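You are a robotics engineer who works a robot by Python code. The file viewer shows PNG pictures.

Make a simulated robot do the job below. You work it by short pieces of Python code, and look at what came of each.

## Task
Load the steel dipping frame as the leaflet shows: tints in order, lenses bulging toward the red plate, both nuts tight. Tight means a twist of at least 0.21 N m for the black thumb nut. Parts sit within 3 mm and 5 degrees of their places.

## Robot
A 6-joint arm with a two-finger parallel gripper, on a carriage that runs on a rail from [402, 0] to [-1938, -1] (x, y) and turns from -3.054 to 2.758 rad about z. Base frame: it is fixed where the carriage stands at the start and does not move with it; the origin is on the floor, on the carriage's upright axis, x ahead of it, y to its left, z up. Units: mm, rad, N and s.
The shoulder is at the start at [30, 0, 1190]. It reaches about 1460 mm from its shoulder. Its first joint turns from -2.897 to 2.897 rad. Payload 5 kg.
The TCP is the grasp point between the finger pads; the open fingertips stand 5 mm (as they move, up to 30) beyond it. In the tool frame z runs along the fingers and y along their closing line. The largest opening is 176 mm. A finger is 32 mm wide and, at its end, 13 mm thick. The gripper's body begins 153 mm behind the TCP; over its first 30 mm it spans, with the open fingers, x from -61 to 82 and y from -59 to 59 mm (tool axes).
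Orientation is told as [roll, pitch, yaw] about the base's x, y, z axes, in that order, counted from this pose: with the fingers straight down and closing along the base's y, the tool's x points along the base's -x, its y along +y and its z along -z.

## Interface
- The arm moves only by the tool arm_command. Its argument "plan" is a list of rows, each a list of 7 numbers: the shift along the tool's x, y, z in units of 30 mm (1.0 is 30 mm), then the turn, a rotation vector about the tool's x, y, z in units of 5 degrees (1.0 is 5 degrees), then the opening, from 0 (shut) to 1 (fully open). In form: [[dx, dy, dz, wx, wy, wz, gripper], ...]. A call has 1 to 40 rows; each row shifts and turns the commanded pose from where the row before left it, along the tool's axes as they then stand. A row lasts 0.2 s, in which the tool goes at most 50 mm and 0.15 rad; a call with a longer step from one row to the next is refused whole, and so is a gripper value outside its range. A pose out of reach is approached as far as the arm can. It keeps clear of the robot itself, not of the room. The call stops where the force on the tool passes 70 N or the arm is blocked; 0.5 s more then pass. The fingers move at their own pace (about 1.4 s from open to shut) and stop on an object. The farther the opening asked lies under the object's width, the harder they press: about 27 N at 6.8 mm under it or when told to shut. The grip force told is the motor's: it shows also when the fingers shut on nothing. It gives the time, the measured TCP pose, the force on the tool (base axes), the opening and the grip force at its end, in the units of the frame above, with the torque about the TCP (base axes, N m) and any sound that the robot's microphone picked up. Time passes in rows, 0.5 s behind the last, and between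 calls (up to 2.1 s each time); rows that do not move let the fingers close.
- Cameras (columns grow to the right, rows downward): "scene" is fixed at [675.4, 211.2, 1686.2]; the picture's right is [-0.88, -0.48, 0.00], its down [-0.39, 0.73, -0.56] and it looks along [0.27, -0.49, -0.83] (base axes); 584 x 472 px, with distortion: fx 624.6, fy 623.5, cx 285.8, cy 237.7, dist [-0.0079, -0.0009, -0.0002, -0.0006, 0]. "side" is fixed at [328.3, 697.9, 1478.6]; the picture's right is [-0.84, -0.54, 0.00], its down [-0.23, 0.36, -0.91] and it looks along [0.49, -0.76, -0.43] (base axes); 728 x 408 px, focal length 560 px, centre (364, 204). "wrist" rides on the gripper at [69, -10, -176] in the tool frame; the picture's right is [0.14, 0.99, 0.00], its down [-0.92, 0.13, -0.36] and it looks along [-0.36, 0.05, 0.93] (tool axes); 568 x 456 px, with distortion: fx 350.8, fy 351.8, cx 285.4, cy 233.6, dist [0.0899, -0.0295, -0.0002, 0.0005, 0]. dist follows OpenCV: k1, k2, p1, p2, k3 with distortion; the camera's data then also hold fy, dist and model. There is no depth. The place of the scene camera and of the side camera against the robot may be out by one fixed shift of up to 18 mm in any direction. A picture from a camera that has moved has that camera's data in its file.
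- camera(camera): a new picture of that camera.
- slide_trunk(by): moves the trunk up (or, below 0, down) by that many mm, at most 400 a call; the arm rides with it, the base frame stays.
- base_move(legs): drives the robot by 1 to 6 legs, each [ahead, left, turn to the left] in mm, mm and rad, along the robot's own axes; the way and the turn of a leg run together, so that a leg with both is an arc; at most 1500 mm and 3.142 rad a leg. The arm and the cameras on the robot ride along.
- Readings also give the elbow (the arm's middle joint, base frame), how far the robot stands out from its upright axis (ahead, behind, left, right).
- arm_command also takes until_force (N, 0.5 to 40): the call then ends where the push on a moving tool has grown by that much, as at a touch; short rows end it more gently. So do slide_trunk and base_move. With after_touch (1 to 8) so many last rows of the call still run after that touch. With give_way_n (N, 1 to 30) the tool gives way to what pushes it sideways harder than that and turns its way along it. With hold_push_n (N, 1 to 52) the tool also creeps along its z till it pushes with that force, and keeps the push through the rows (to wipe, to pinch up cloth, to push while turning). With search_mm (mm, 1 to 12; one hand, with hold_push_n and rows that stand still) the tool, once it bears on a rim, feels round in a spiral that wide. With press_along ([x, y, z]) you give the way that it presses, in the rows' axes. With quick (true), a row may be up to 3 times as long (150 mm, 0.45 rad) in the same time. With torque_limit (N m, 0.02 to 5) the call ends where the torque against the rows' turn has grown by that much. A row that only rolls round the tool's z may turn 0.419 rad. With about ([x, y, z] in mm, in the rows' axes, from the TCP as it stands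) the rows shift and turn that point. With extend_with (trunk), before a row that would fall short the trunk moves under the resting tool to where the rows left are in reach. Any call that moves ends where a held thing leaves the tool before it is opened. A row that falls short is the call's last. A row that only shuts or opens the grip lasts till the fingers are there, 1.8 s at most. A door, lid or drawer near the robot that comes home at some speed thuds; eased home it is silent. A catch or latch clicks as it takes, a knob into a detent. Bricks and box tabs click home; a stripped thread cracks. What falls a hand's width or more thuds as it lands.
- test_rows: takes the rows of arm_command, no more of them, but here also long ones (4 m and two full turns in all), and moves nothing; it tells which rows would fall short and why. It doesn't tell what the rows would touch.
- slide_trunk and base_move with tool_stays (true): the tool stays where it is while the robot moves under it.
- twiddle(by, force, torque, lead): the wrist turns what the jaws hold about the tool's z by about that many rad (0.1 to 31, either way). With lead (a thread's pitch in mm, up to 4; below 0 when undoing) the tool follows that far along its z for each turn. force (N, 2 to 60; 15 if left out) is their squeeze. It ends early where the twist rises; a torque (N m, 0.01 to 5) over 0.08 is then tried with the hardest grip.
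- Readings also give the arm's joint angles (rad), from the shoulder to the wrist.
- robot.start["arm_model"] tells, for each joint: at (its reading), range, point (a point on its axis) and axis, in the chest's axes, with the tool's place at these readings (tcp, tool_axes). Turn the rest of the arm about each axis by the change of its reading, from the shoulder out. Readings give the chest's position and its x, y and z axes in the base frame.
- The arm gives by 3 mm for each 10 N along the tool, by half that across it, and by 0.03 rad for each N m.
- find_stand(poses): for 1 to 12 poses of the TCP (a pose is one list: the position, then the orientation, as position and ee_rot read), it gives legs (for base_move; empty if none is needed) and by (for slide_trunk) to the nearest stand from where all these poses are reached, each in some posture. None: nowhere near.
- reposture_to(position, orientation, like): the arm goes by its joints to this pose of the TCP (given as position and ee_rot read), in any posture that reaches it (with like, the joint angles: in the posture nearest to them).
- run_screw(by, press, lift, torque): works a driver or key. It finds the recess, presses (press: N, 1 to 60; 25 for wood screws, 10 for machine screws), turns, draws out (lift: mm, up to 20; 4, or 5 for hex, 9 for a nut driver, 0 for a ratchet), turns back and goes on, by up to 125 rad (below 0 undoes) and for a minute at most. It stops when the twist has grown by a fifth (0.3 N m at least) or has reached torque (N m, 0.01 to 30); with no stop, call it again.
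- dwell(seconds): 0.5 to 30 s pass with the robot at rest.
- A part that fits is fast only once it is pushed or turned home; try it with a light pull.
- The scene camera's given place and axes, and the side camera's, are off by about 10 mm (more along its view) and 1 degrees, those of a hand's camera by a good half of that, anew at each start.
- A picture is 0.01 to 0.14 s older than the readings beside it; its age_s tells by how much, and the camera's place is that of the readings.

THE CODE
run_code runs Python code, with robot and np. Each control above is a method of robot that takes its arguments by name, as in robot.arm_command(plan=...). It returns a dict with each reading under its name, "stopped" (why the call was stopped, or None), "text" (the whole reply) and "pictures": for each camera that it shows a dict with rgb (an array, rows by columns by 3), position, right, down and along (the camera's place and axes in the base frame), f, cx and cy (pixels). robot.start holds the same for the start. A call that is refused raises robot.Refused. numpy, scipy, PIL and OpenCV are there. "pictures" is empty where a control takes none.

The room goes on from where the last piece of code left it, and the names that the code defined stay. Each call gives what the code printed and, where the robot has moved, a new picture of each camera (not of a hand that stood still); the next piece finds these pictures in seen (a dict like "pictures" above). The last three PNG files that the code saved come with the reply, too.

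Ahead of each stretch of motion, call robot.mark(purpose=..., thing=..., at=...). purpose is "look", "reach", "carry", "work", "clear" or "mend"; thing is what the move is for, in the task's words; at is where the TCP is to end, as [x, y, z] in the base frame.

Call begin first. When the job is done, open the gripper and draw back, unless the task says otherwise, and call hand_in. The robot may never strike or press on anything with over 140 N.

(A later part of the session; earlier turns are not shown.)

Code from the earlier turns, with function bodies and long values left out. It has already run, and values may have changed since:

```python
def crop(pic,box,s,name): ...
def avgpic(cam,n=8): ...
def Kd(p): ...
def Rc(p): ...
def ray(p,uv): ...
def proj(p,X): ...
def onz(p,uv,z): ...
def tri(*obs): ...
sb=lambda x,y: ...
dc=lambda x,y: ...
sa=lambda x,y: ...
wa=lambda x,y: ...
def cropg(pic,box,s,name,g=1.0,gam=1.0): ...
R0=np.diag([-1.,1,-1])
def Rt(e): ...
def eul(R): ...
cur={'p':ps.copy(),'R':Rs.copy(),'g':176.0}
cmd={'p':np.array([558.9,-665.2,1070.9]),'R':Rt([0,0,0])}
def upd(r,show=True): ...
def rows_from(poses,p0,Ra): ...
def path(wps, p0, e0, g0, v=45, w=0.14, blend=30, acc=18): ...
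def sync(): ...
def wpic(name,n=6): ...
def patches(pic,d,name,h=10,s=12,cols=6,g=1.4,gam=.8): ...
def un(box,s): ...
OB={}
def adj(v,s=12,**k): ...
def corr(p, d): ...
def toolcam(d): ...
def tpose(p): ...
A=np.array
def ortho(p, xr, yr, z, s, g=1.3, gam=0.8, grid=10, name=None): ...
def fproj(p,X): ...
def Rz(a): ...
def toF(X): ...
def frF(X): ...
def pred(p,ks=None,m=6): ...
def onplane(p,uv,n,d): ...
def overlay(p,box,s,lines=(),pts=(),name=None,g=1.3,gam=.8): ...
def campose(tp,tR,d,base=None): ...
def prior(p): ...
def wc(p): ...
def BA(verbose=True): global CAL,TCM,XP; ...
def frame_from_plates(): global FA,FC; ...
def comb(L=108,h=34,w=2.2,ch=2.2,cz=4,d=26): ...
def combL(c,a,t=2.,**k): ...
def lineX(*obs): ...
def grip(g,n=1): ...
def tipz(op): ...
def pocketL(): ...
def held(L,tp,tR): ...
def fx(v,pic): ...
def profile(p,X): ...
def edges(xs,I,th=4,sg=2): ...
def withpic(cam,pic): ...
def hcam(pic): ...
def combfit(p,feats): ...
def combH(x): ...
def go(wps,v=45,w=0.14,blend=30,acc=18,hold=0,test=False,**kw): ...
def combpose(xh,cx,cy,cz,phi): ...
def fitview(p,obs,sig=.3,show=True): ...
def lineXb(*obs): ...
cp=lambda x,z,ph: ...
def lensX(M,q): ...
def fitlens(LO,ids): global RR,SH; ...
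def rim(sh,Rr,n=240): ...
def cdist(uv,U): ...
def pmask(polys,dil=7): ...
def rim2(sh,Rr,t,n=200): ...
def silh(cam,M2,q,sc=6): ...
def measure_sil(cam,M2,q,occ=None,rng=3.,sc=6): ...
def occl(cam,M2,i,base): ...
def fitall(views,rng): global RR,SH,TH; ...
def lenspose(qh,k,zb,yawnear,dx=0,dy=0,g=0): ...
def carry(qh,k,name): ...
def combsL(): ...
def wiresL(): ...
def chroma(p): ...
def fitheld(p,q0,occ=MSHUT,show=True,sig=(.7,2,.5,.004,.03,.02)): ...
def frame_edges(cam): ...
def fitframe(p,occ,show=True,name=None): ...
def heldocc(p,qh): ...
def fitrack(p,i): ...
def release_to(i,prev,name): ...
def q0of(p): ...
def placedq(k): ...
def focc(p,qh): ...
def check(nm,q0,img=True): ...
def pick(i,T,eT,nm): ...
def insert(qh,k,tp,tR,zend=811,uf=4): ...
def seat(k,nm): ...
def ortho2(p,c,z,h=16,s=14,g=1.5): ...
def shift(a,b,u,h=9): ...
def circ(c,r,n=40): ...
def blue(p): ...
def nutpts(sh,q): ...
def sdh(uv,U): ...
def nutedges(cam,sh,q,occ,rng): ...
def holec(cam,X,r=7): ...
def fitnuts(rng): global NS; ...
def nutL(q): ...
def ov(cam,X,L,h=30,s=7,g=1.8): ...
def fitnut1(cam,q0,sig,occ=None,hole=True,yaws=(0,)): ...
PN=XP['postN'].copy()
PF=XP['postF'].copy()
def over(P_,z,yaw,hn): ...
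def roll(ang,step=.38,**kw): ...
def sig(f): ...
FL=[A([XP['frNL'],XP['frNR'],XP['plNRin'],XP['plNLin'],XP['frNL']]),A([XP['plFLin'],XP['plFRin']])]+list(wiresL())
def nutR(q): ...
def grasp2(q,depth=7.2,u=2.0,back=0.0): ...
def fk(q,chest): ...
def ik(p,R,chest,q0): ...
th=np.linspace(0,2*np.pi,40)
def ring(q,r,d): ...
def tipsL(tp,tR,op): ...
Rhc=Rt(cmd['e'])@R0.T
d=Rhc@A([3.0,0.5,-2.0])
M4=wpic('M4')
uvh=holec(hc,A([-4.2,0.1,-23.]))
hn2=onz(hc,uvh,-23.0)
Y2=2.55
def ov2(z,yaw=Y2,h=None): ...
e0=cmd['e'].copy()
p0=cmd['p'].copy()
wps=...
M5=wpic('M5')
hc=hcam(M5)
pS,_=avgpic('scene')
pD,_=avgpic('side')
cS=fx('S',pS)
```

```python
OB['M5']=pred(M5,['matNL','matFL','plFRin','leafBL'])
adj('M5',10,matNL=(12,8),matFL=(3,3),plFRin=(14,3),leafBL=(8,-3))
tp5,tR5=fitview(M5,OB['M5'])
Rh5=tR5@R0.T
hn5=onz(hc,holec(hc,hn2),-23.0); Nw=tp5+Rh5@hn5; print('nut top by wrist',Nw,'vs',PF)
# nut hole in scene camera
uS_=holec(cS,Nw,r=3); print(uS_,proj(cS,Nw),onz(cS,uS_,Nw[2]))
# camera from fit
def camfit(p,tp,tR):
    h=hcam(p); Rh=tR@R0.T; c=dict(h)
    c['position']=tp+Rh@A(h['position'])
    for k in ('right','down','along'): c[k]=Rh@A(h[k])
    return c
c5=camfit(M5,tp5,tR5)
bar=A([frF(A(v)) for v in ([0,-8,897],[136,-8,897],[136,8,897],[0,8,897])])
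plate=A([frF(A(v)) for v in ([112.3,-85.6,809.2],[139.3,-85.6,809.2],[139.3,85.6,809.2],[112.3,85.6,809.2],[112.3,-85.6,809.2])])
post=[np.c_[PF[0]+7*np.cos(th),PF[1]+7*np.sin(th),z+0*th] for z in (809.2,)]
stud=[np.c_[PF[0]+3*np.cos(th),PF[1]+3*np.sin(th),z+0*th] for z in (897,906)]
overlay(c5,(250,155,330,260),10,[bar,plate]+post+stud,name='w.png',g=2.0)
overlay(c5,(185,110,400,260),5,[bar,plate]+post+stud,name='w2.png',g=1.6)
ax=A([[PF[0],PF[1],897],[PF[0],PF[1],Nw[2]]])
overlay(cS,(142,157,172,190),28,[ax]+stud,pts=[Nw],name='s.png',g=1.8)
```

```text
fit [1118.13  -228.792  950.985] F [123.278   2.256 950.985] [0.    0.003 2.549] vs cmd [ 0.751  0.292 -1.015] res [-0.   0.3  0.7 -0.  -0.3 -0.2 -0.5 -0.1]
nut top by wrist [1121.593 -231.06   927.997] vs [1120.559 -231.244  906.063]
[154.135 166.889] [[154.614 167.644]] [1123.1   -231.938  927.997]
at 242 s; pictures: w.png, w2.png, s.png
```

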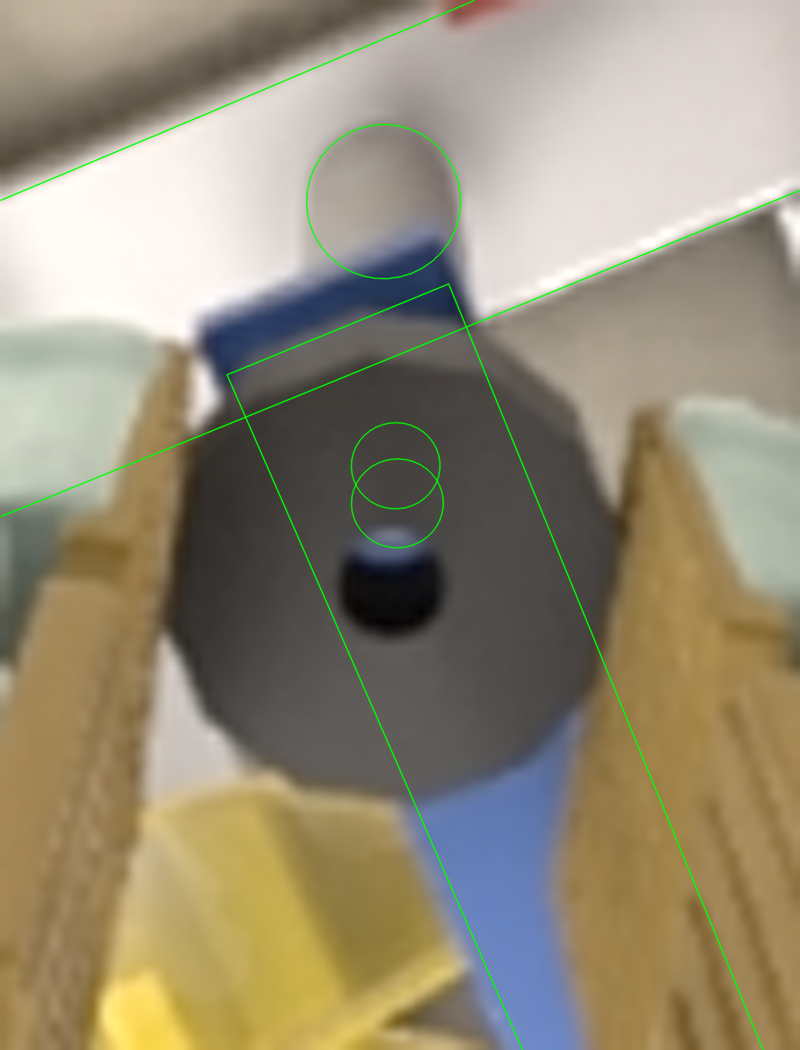

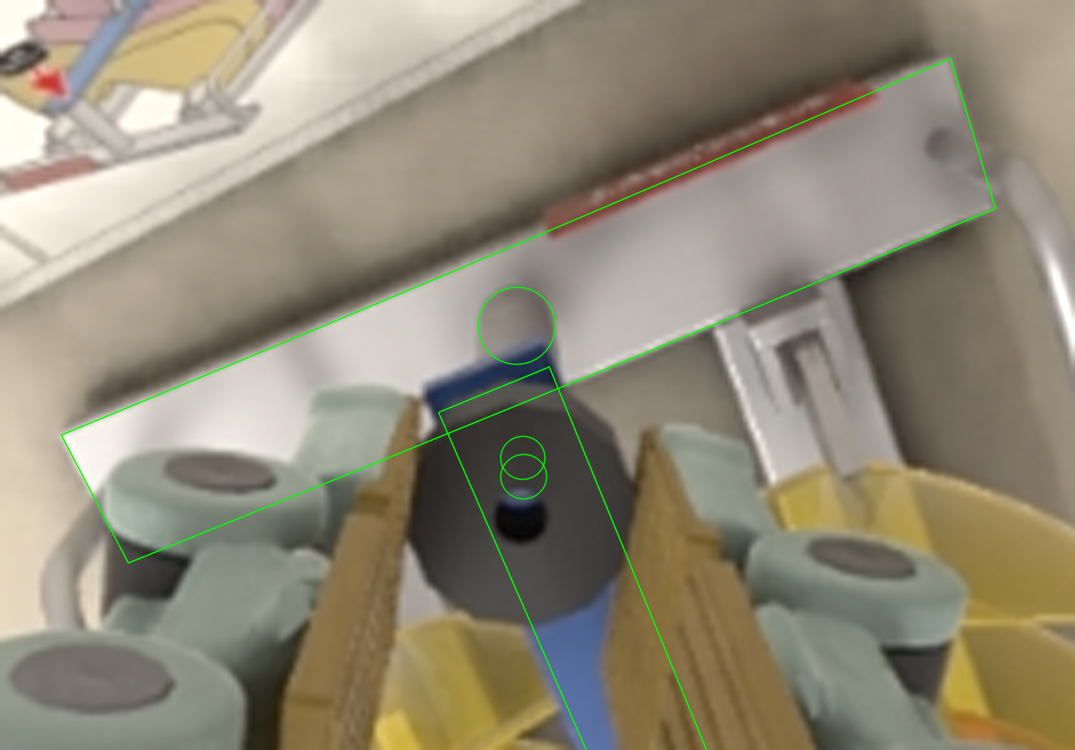

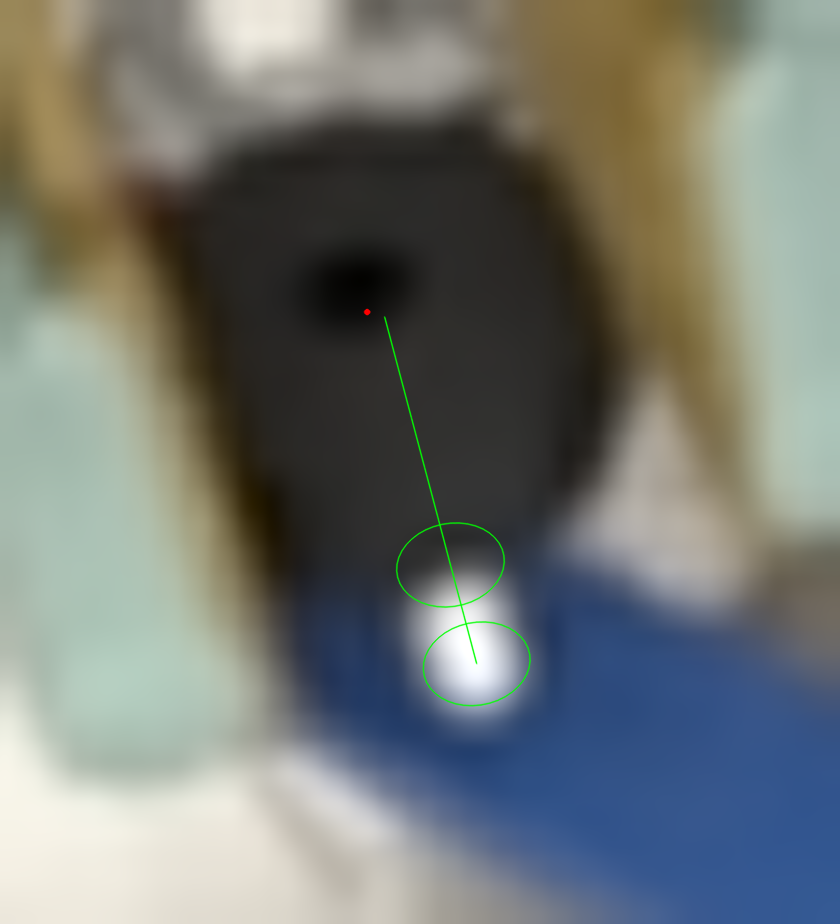

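```python
Nt=tri((c5,holec(hc,hn2)),(cS,uS_)); print(Nt)
Nt=Nt[0] if isinstance(Nt,tuple) else Nt
hn5=onz(hc,holec(hc,hn2),-21.8); Nw=tp5+Rh5@hn5; print(hn5,Nw)
dxy=np.r_[PF[:2]-Nw[:2]+A([0.05,0.15]),0]; print(dxy)
p0=cmd['p'].copy()
go([(p0+dxy+A([0,0,-3.]),A([0,0,Y2]),21),(p0+dxy+A([0,0,-15.]),A([0,0,Y2]),21)],v=2,acc=2,blend=0.5,until_force=3)
M6=wpic('M6'); hc=hcam(M6); print(holec(hc,hn5))
cropg(M6,(250,170,330,260),10,'w.png',2.2,.8)
pS,_=avgpic('scene'); pD,_=avgpic('side'); cS=fx('S',pS); cD=fx('D',pD)
cropg(pS,(135,140,190,200),14,'s.png',1.8,.8); cropg(pD,(268,172,316,222),16,'d.png',1.6,.8)
```

```text
(array([1122.109, -231.159,  929.489]), [0.12, 0.12])
[ -4.458  -0.123 -21.8  ] [1121.945 -231.216  929.198]
[-1.336  0.121  0.   ]
t 243.8 p [1117.1, -228.8, 940.9] e [0.002, 0.002, 2.548] F [-0.9, -0.1, 0.4] M [0.01, 0.0, 0.0] op 26.7 gf 16.1 stop stopped in row 8: the force on the tool changed by as much as was asked; the commanded pose now lies on the row's line, as far along as the tool got
  | joints allow a turn about the tool's z of: [5.76, -0.175]
  | stopped in row 8: the force on the tool changed by as much as was asked; the commanded pose now lies on the row's line, as far along as the tool got
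  rows 9 cmd [1116.044 -228.963  940.899] err [1.056 0.163 0.001] [-0.003 -0.001 -0.002] q [0.29, 0.771, 0.0, 1.733, -0.003, 0.635, -2.834]
[288.641 213.238]
at 244 s; pictures: scene, wrist, side, w.png, s.png, d.png
```

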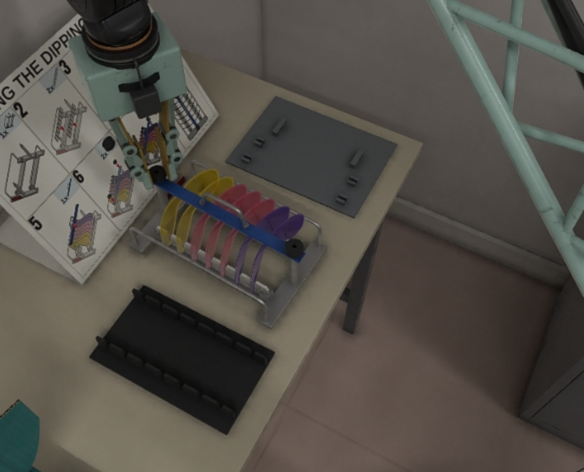

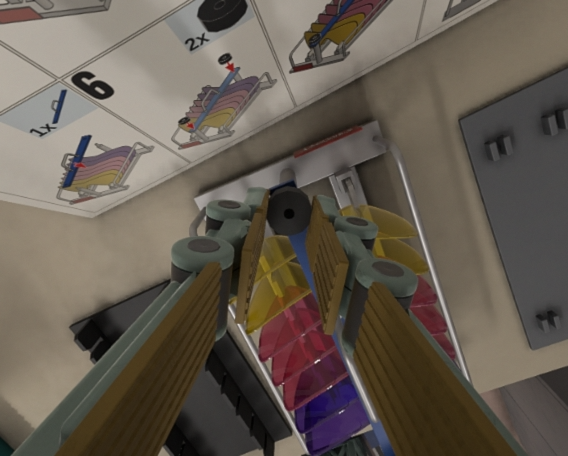

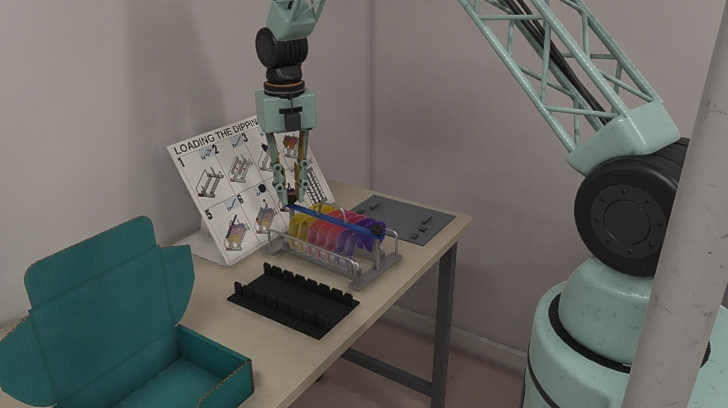

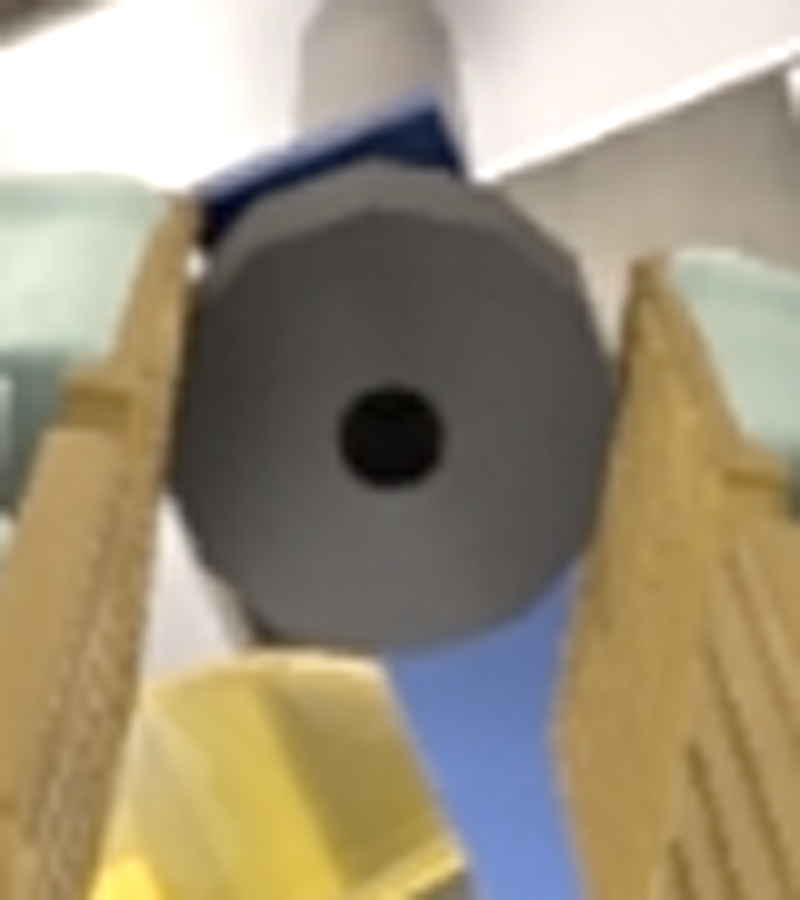

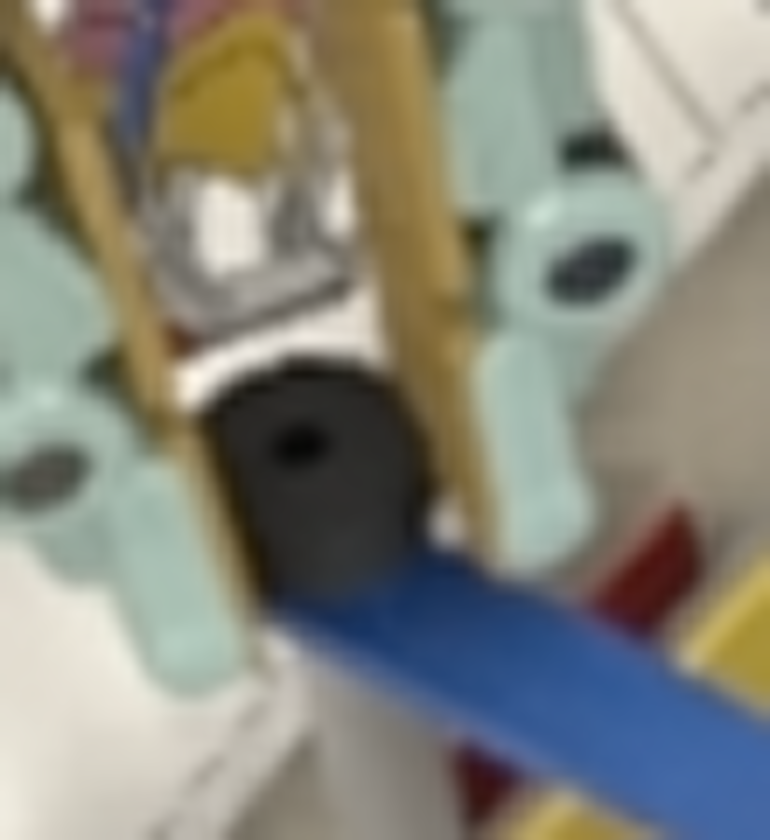

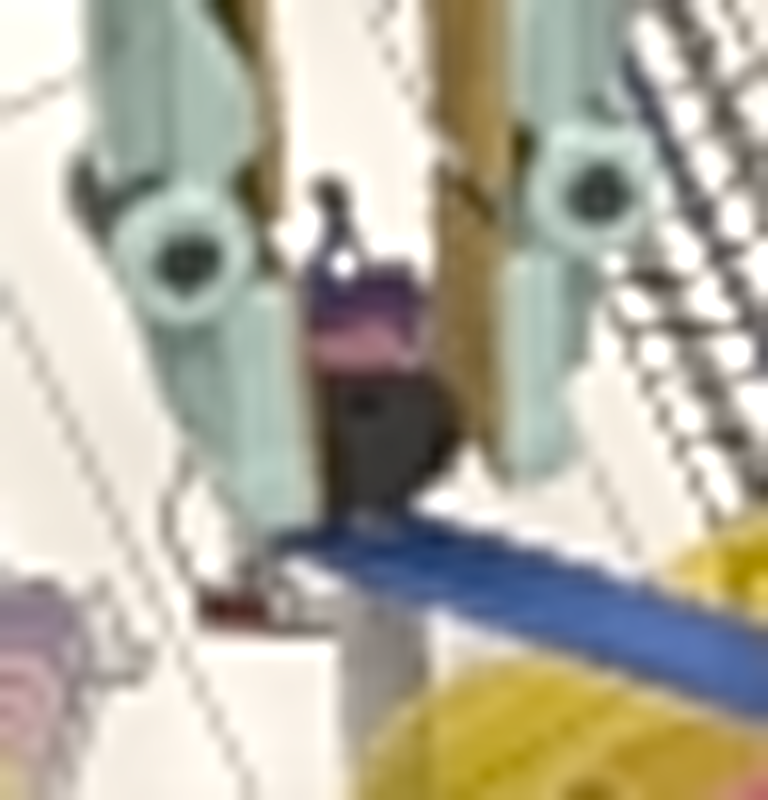

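```python
robot.mark(purpose="work", thing="second thumb nut (far post)", at=[float(PF[0]),float(PF[1]),932.0])
r=roll(5.7,about=[4.45,-0.12,21.8],hold_push_n=4,torque_limit=.15)
M7=wpic('M7'); hc=hcam(M7); print(holec(hc,hn5))
cropg(M7,(250,170,330,260),10,'w.png',2.2,.8)
pS,_=avgpic('scene'); pD,_=avgpic('side'); cS=fx('S',pS); cD=fx('D',pD)
cropg(pS,(135,140,190,200),14,'s.png',1.8,.8); cropg(pD,(268,172,316,222),16,'d.png',1.6,.8)
```

```text
t 249.6 p [1116.6, -230.3, 940.1] e [0.005, 0.001, 3.132] F [3.0, 1.2, 3.5] M [-0.05, 0.01, 0.0] op 25.9 gf 14.9 stop None
  | joints allow a turn about the tool's z of: [0.175, -5.76]
[288.569 214.55 ]
at 250 s; pictures: scene, wrist, side, w.png, s.png, d.png
```

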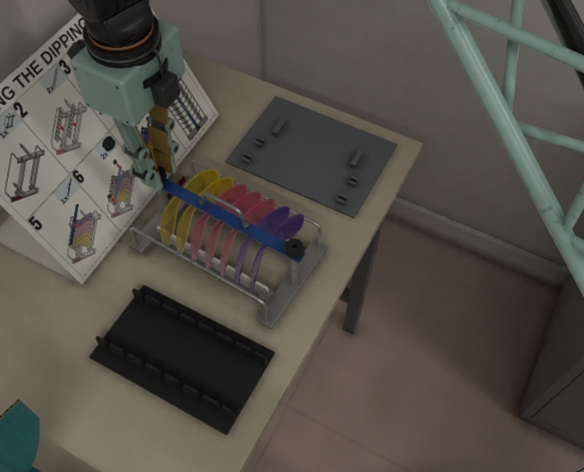

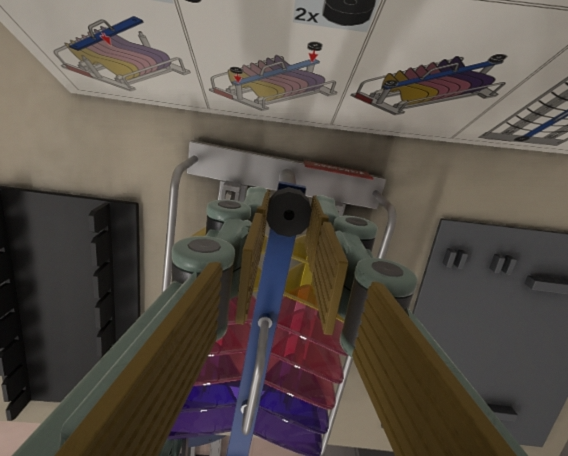

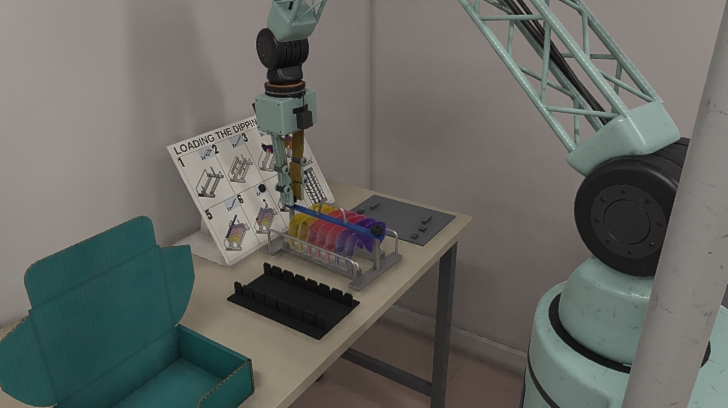

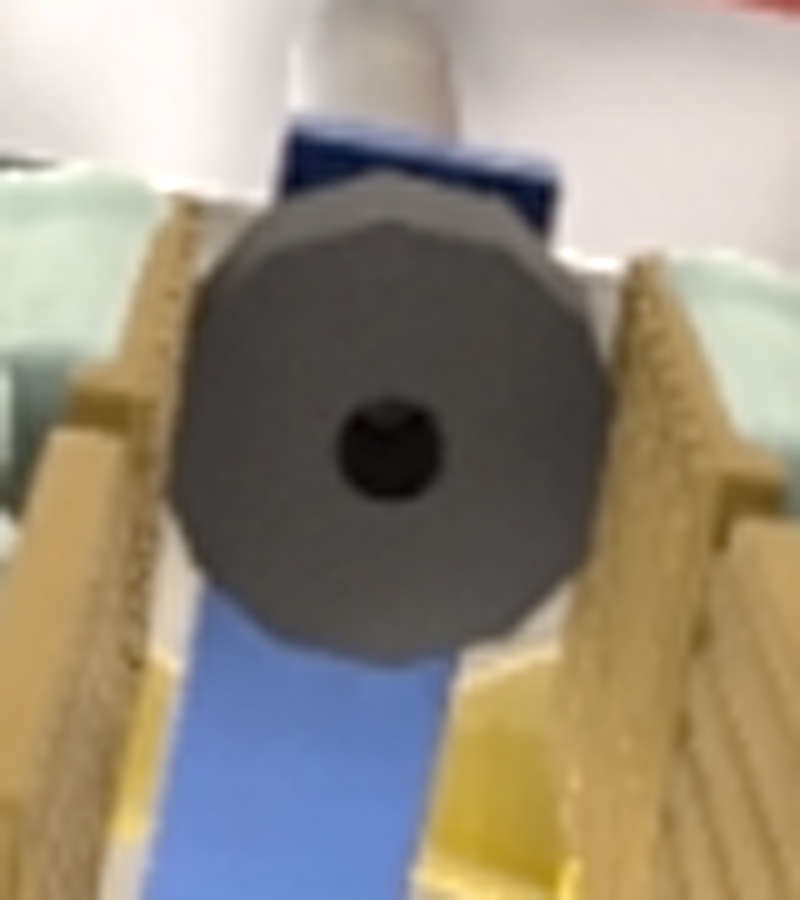

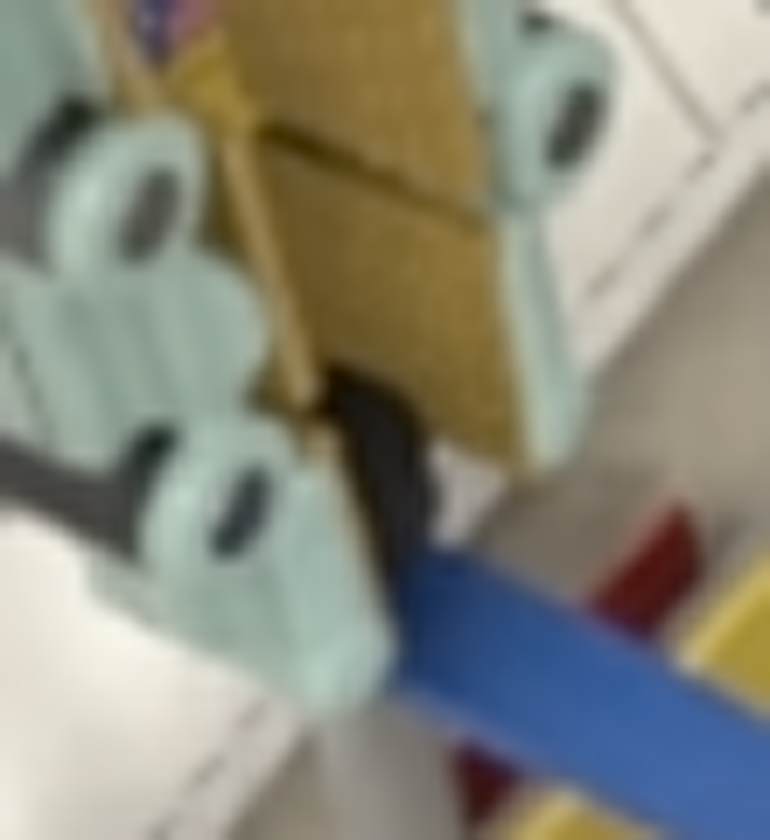

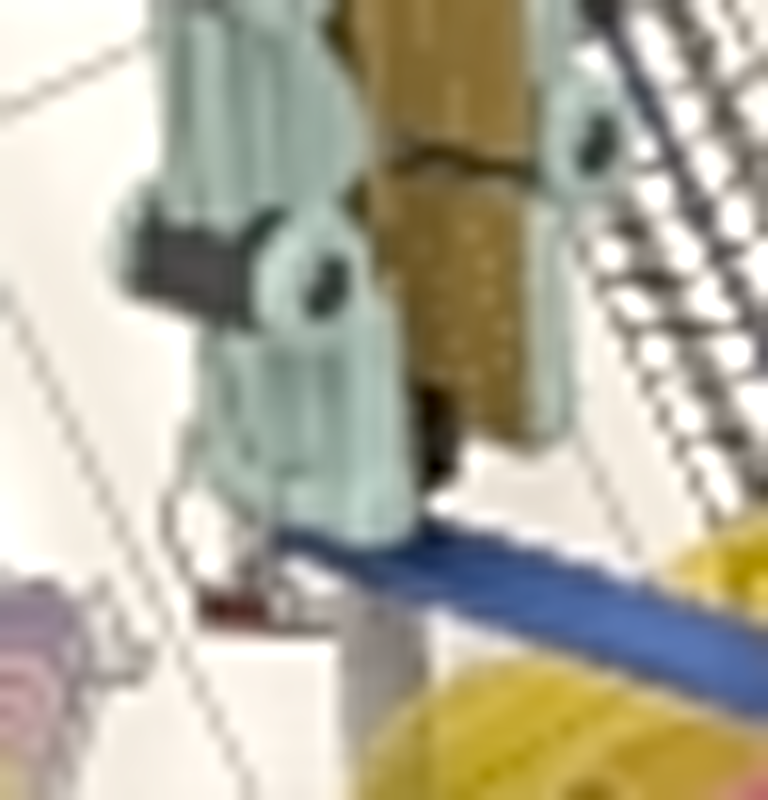

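```python
U=np.radians(5); g_=37/176
rows=[[0,0,0,0,0,0,g_],[4.7/30,-0.35/30,1.0/30,0,0,-0.14/U,g_]]+[[0,0,0,0,0,-0.385/U,g_]]*7
r=robot.arm_command(plan=rows); upd(r); cur['g']=37; print(r['joint angles'])
M8=wpic('M8'); hc=hcam(M8); u8=holec(hc,A([0,0,-19.8])); print(u8,onz(hc,u8,-19.8))
cropg(M8,(240,180,340,270),9,'w.png',2.2,.8)
OB['M8']=pred(M8,['matFL','matFR','plFRin','plFLin','leafBR','leafBL'])
patches(M8,OB['M8'],'p.png',h=12,s=10)
```

```text
t 252.6 p [1120.1, -229.7, 935.9] e [0.0, -0.004, -0.311] F [-0.9, -0.5, -0.3] M [-0.02, 0.0, 0.01] op 36.5 gf 0.0 stop None
  | joints allow a turn about the tool's z of: [2.967, -2.967]
[0.291, 0.78, 0.0, 1.723, 0.0, 0.637, 0.019]
[286.684 223.117] [  0.665  -0.604 -19.8  ]
at 253 s; pictures: scene, wrist, side, w.png, p.png
```

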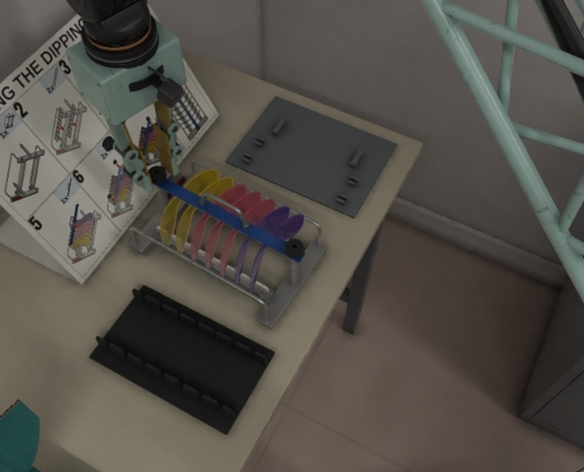

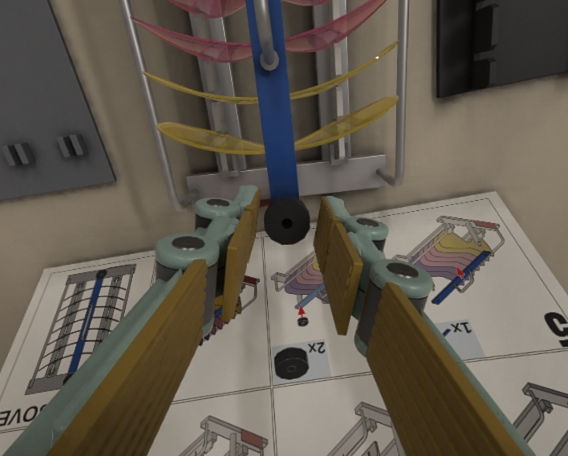

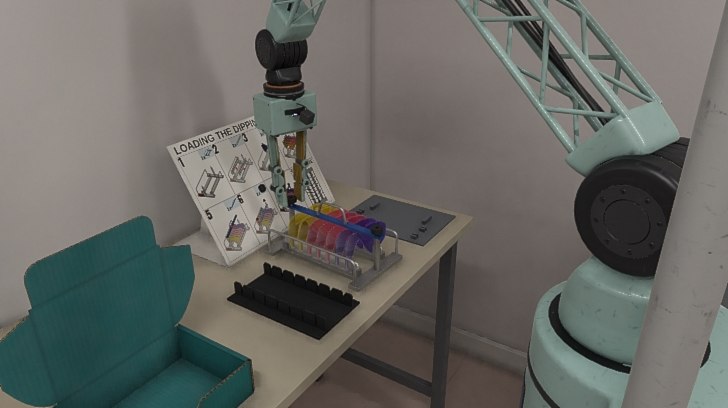

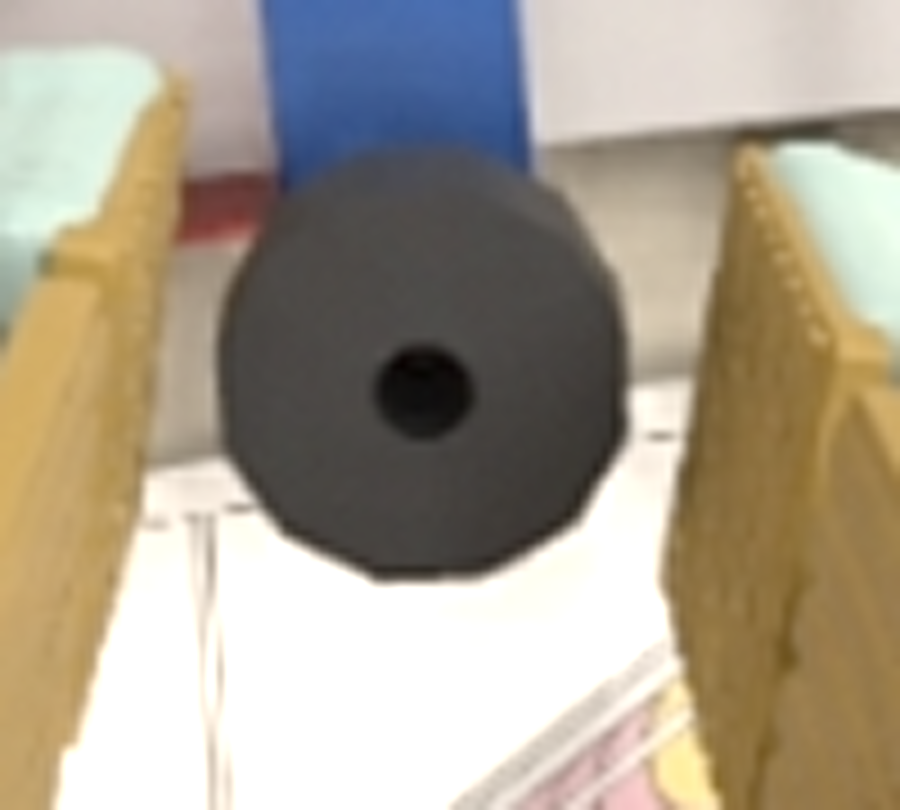

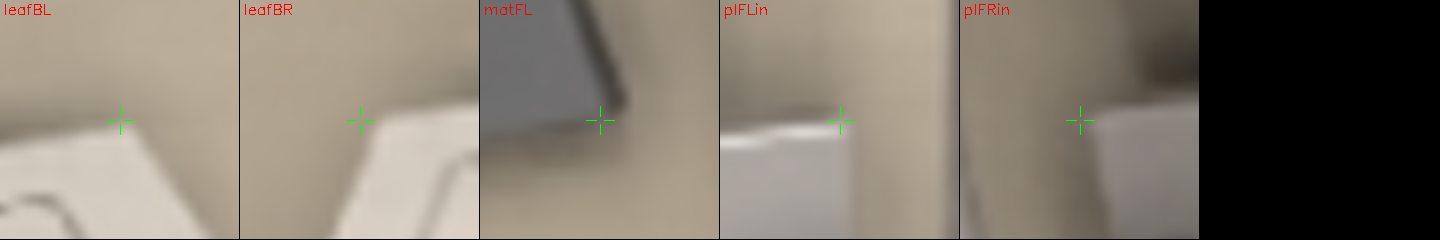

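```python
r=robot.twiddle(by=31, force=12, torque=0.28, lead=1)
print(r['text']); upd(r,show=False)
M9=wpic('M9'); cropg(M9,(240,180,340,270),9,'w.png',2.2,.8)
pS,_=avgpic('scene'); pD,_=avgpic('side'); cS=fx('S',pS); cD=fx('D',pD)
qF=A([PF[0],PF[1],913,0,0,0.2]); qN=A([PN[0],PN[1],913,0,0,0.2])
overlay(cS,(110,140,350,340),4,FL+list(nutL(qF))+list(nutL(qN)),name='s.png')
overlay(cD,(268,180,316,226),18,list(nutL(qF)),pts=[qF[:3]],name='d.png',g=1.6)
```

```text
time: 307.9
position: [1121.6, -229.7, 930.7]
ee_rot: [-0.001, 0.002, -0.122]
contact_force: [-0.2, 0.0, 0.1]
mean force: [-0.17, 0.23, 0.21]
moment: [0.04, 0.0, -0.02]
opening: 41.8
grip_force: 0.0
joint angles: [0.291, 0.789, 0.0, 1.719, -0.003, 0.635, -0.166]
elbow: [818.8, -139.8, 1619.5]
trunk travel left (down, up): [-157.0, 193.0]
robot x, y, heading: [316.7, -0.3, 0.002]
stands out: [871.0, 2486.0, 355.0, 295.0]
chest position: [317.8, 0.5, 1190.2]
chest axes: [[1.0, 0.0015, 0.0], [-0.0015, 1.0, 0.0], [0.0, 0.0, 1.0]]
fingers rolled: 19.705
strokes: 9
stopped: the twist at the wrist rose to the torque asked for
at 308 s; pictures: scene, wrist, side, w.png, s.png, d.png
```

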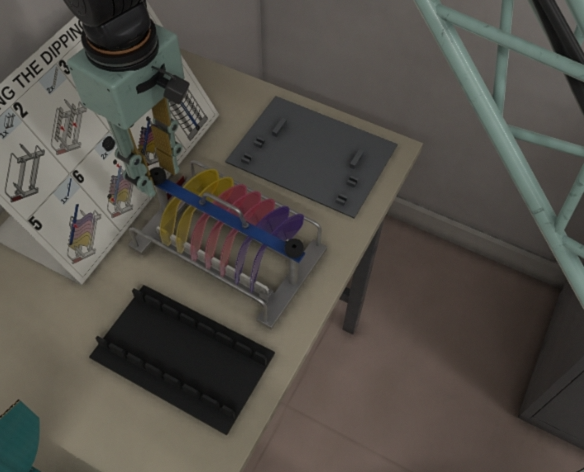

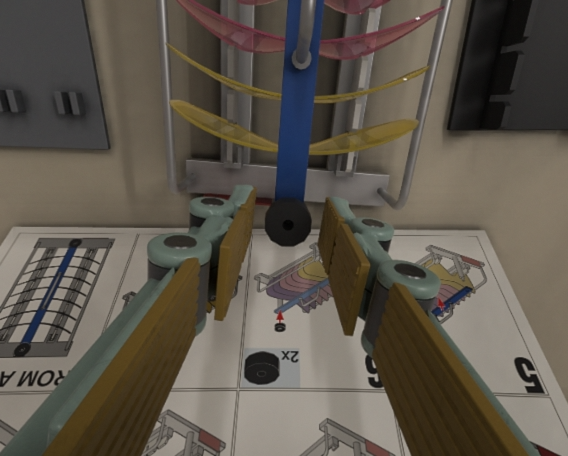

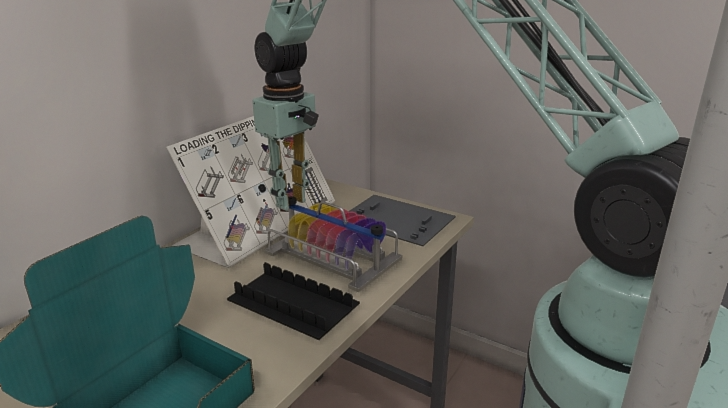

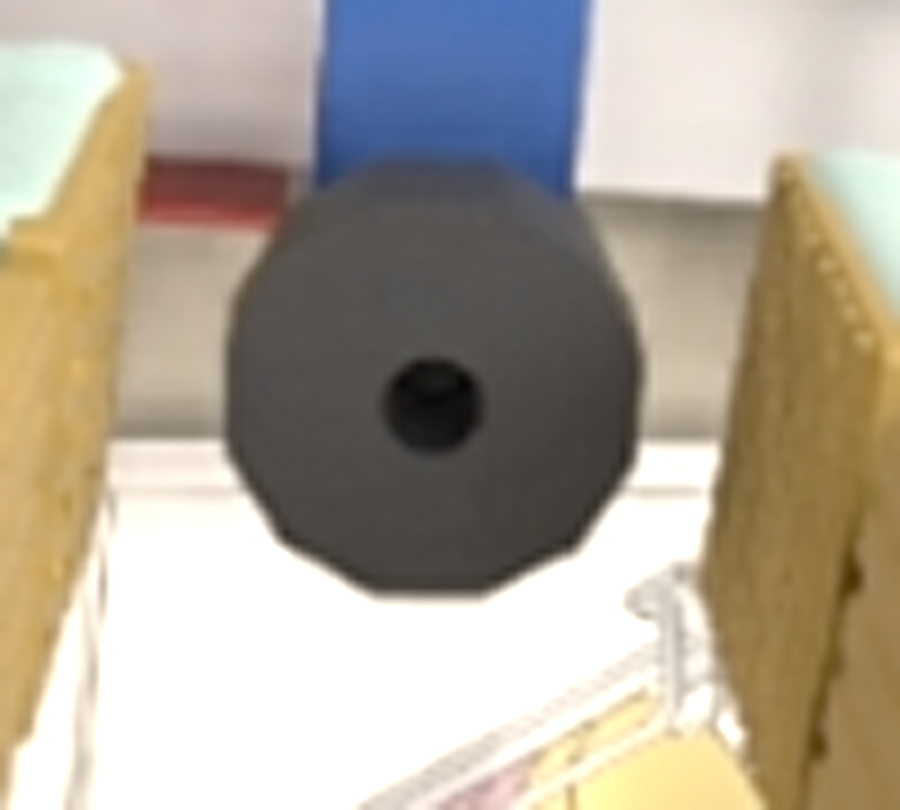

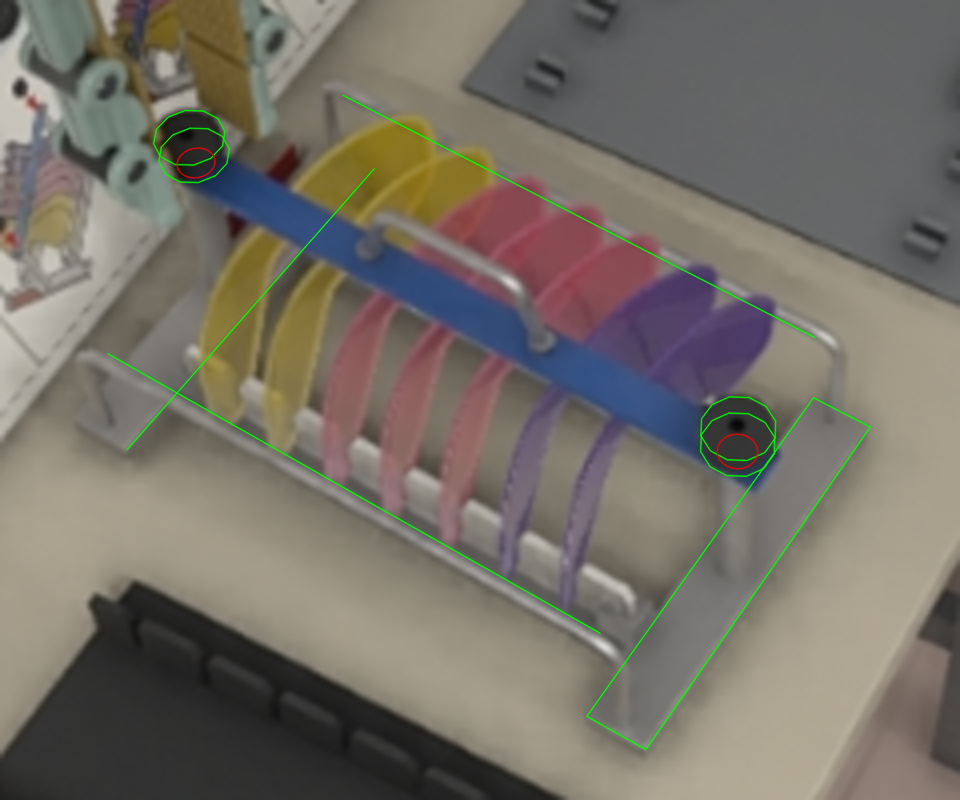

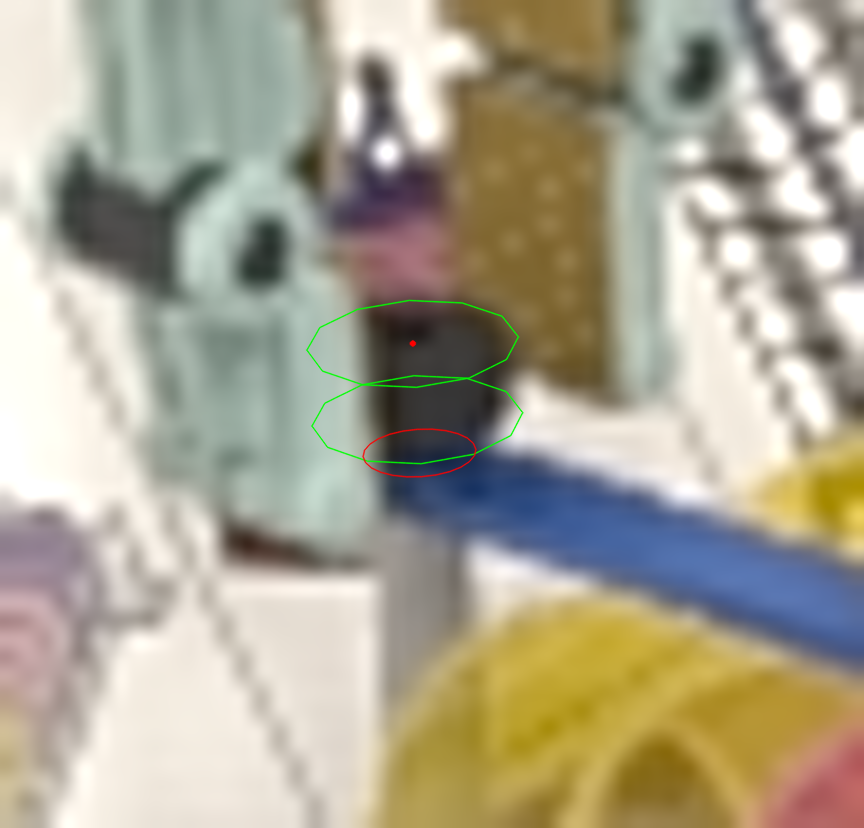

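```python
cmd['e']=A([0,0,-0.122]); sync(); cur['g']=41.8
p0=cmd['p'].copy(); e0=cmd['e'].copy()
robot.mark(purpose="clear", thing="second thumb nut (far post)", at=[1040,-226,1090])
go([(p0+A([0,0,55.]),e0,41.8),(A([1040,-226,1090.]),e0,120)])
M10=wpic('M10'); cropg(M10,(190,20,390,260),4,'w.png',1.5,.8)
pS,_=avgpic('scene'); pD,_=avgpic('side'); cS=fx('S',pS); cD=fx('D',pD)
cropg(pD,(160,95,430,300),5,'d.png',1.3,.85); cropg(M10,(130,225,470,456),4,'l.png',1.2,.9)
```

```text
t 309.8 p [1038.0, -226.6, 1090.0] e [0.001, 0.002, -0.122] F [-0.6, -0.4, 0.3] M [0.05, -0.01, 0.05] op 120.0 gf 0.1 stop None
  | joints allow a turn about the tool's z of: [3.142, -2.793]
  rows 7 cmd [1040. -226. 1090.] err [-2.  -0.6  0. ] [ 0.002 -0.    -0.   ] q [0.318, 0.529, 0.0, 1.841, -0.002, 0.775, -0.195]
at 310 s; pictures: scene, wrist, side, w.png, d.png, l.png
```

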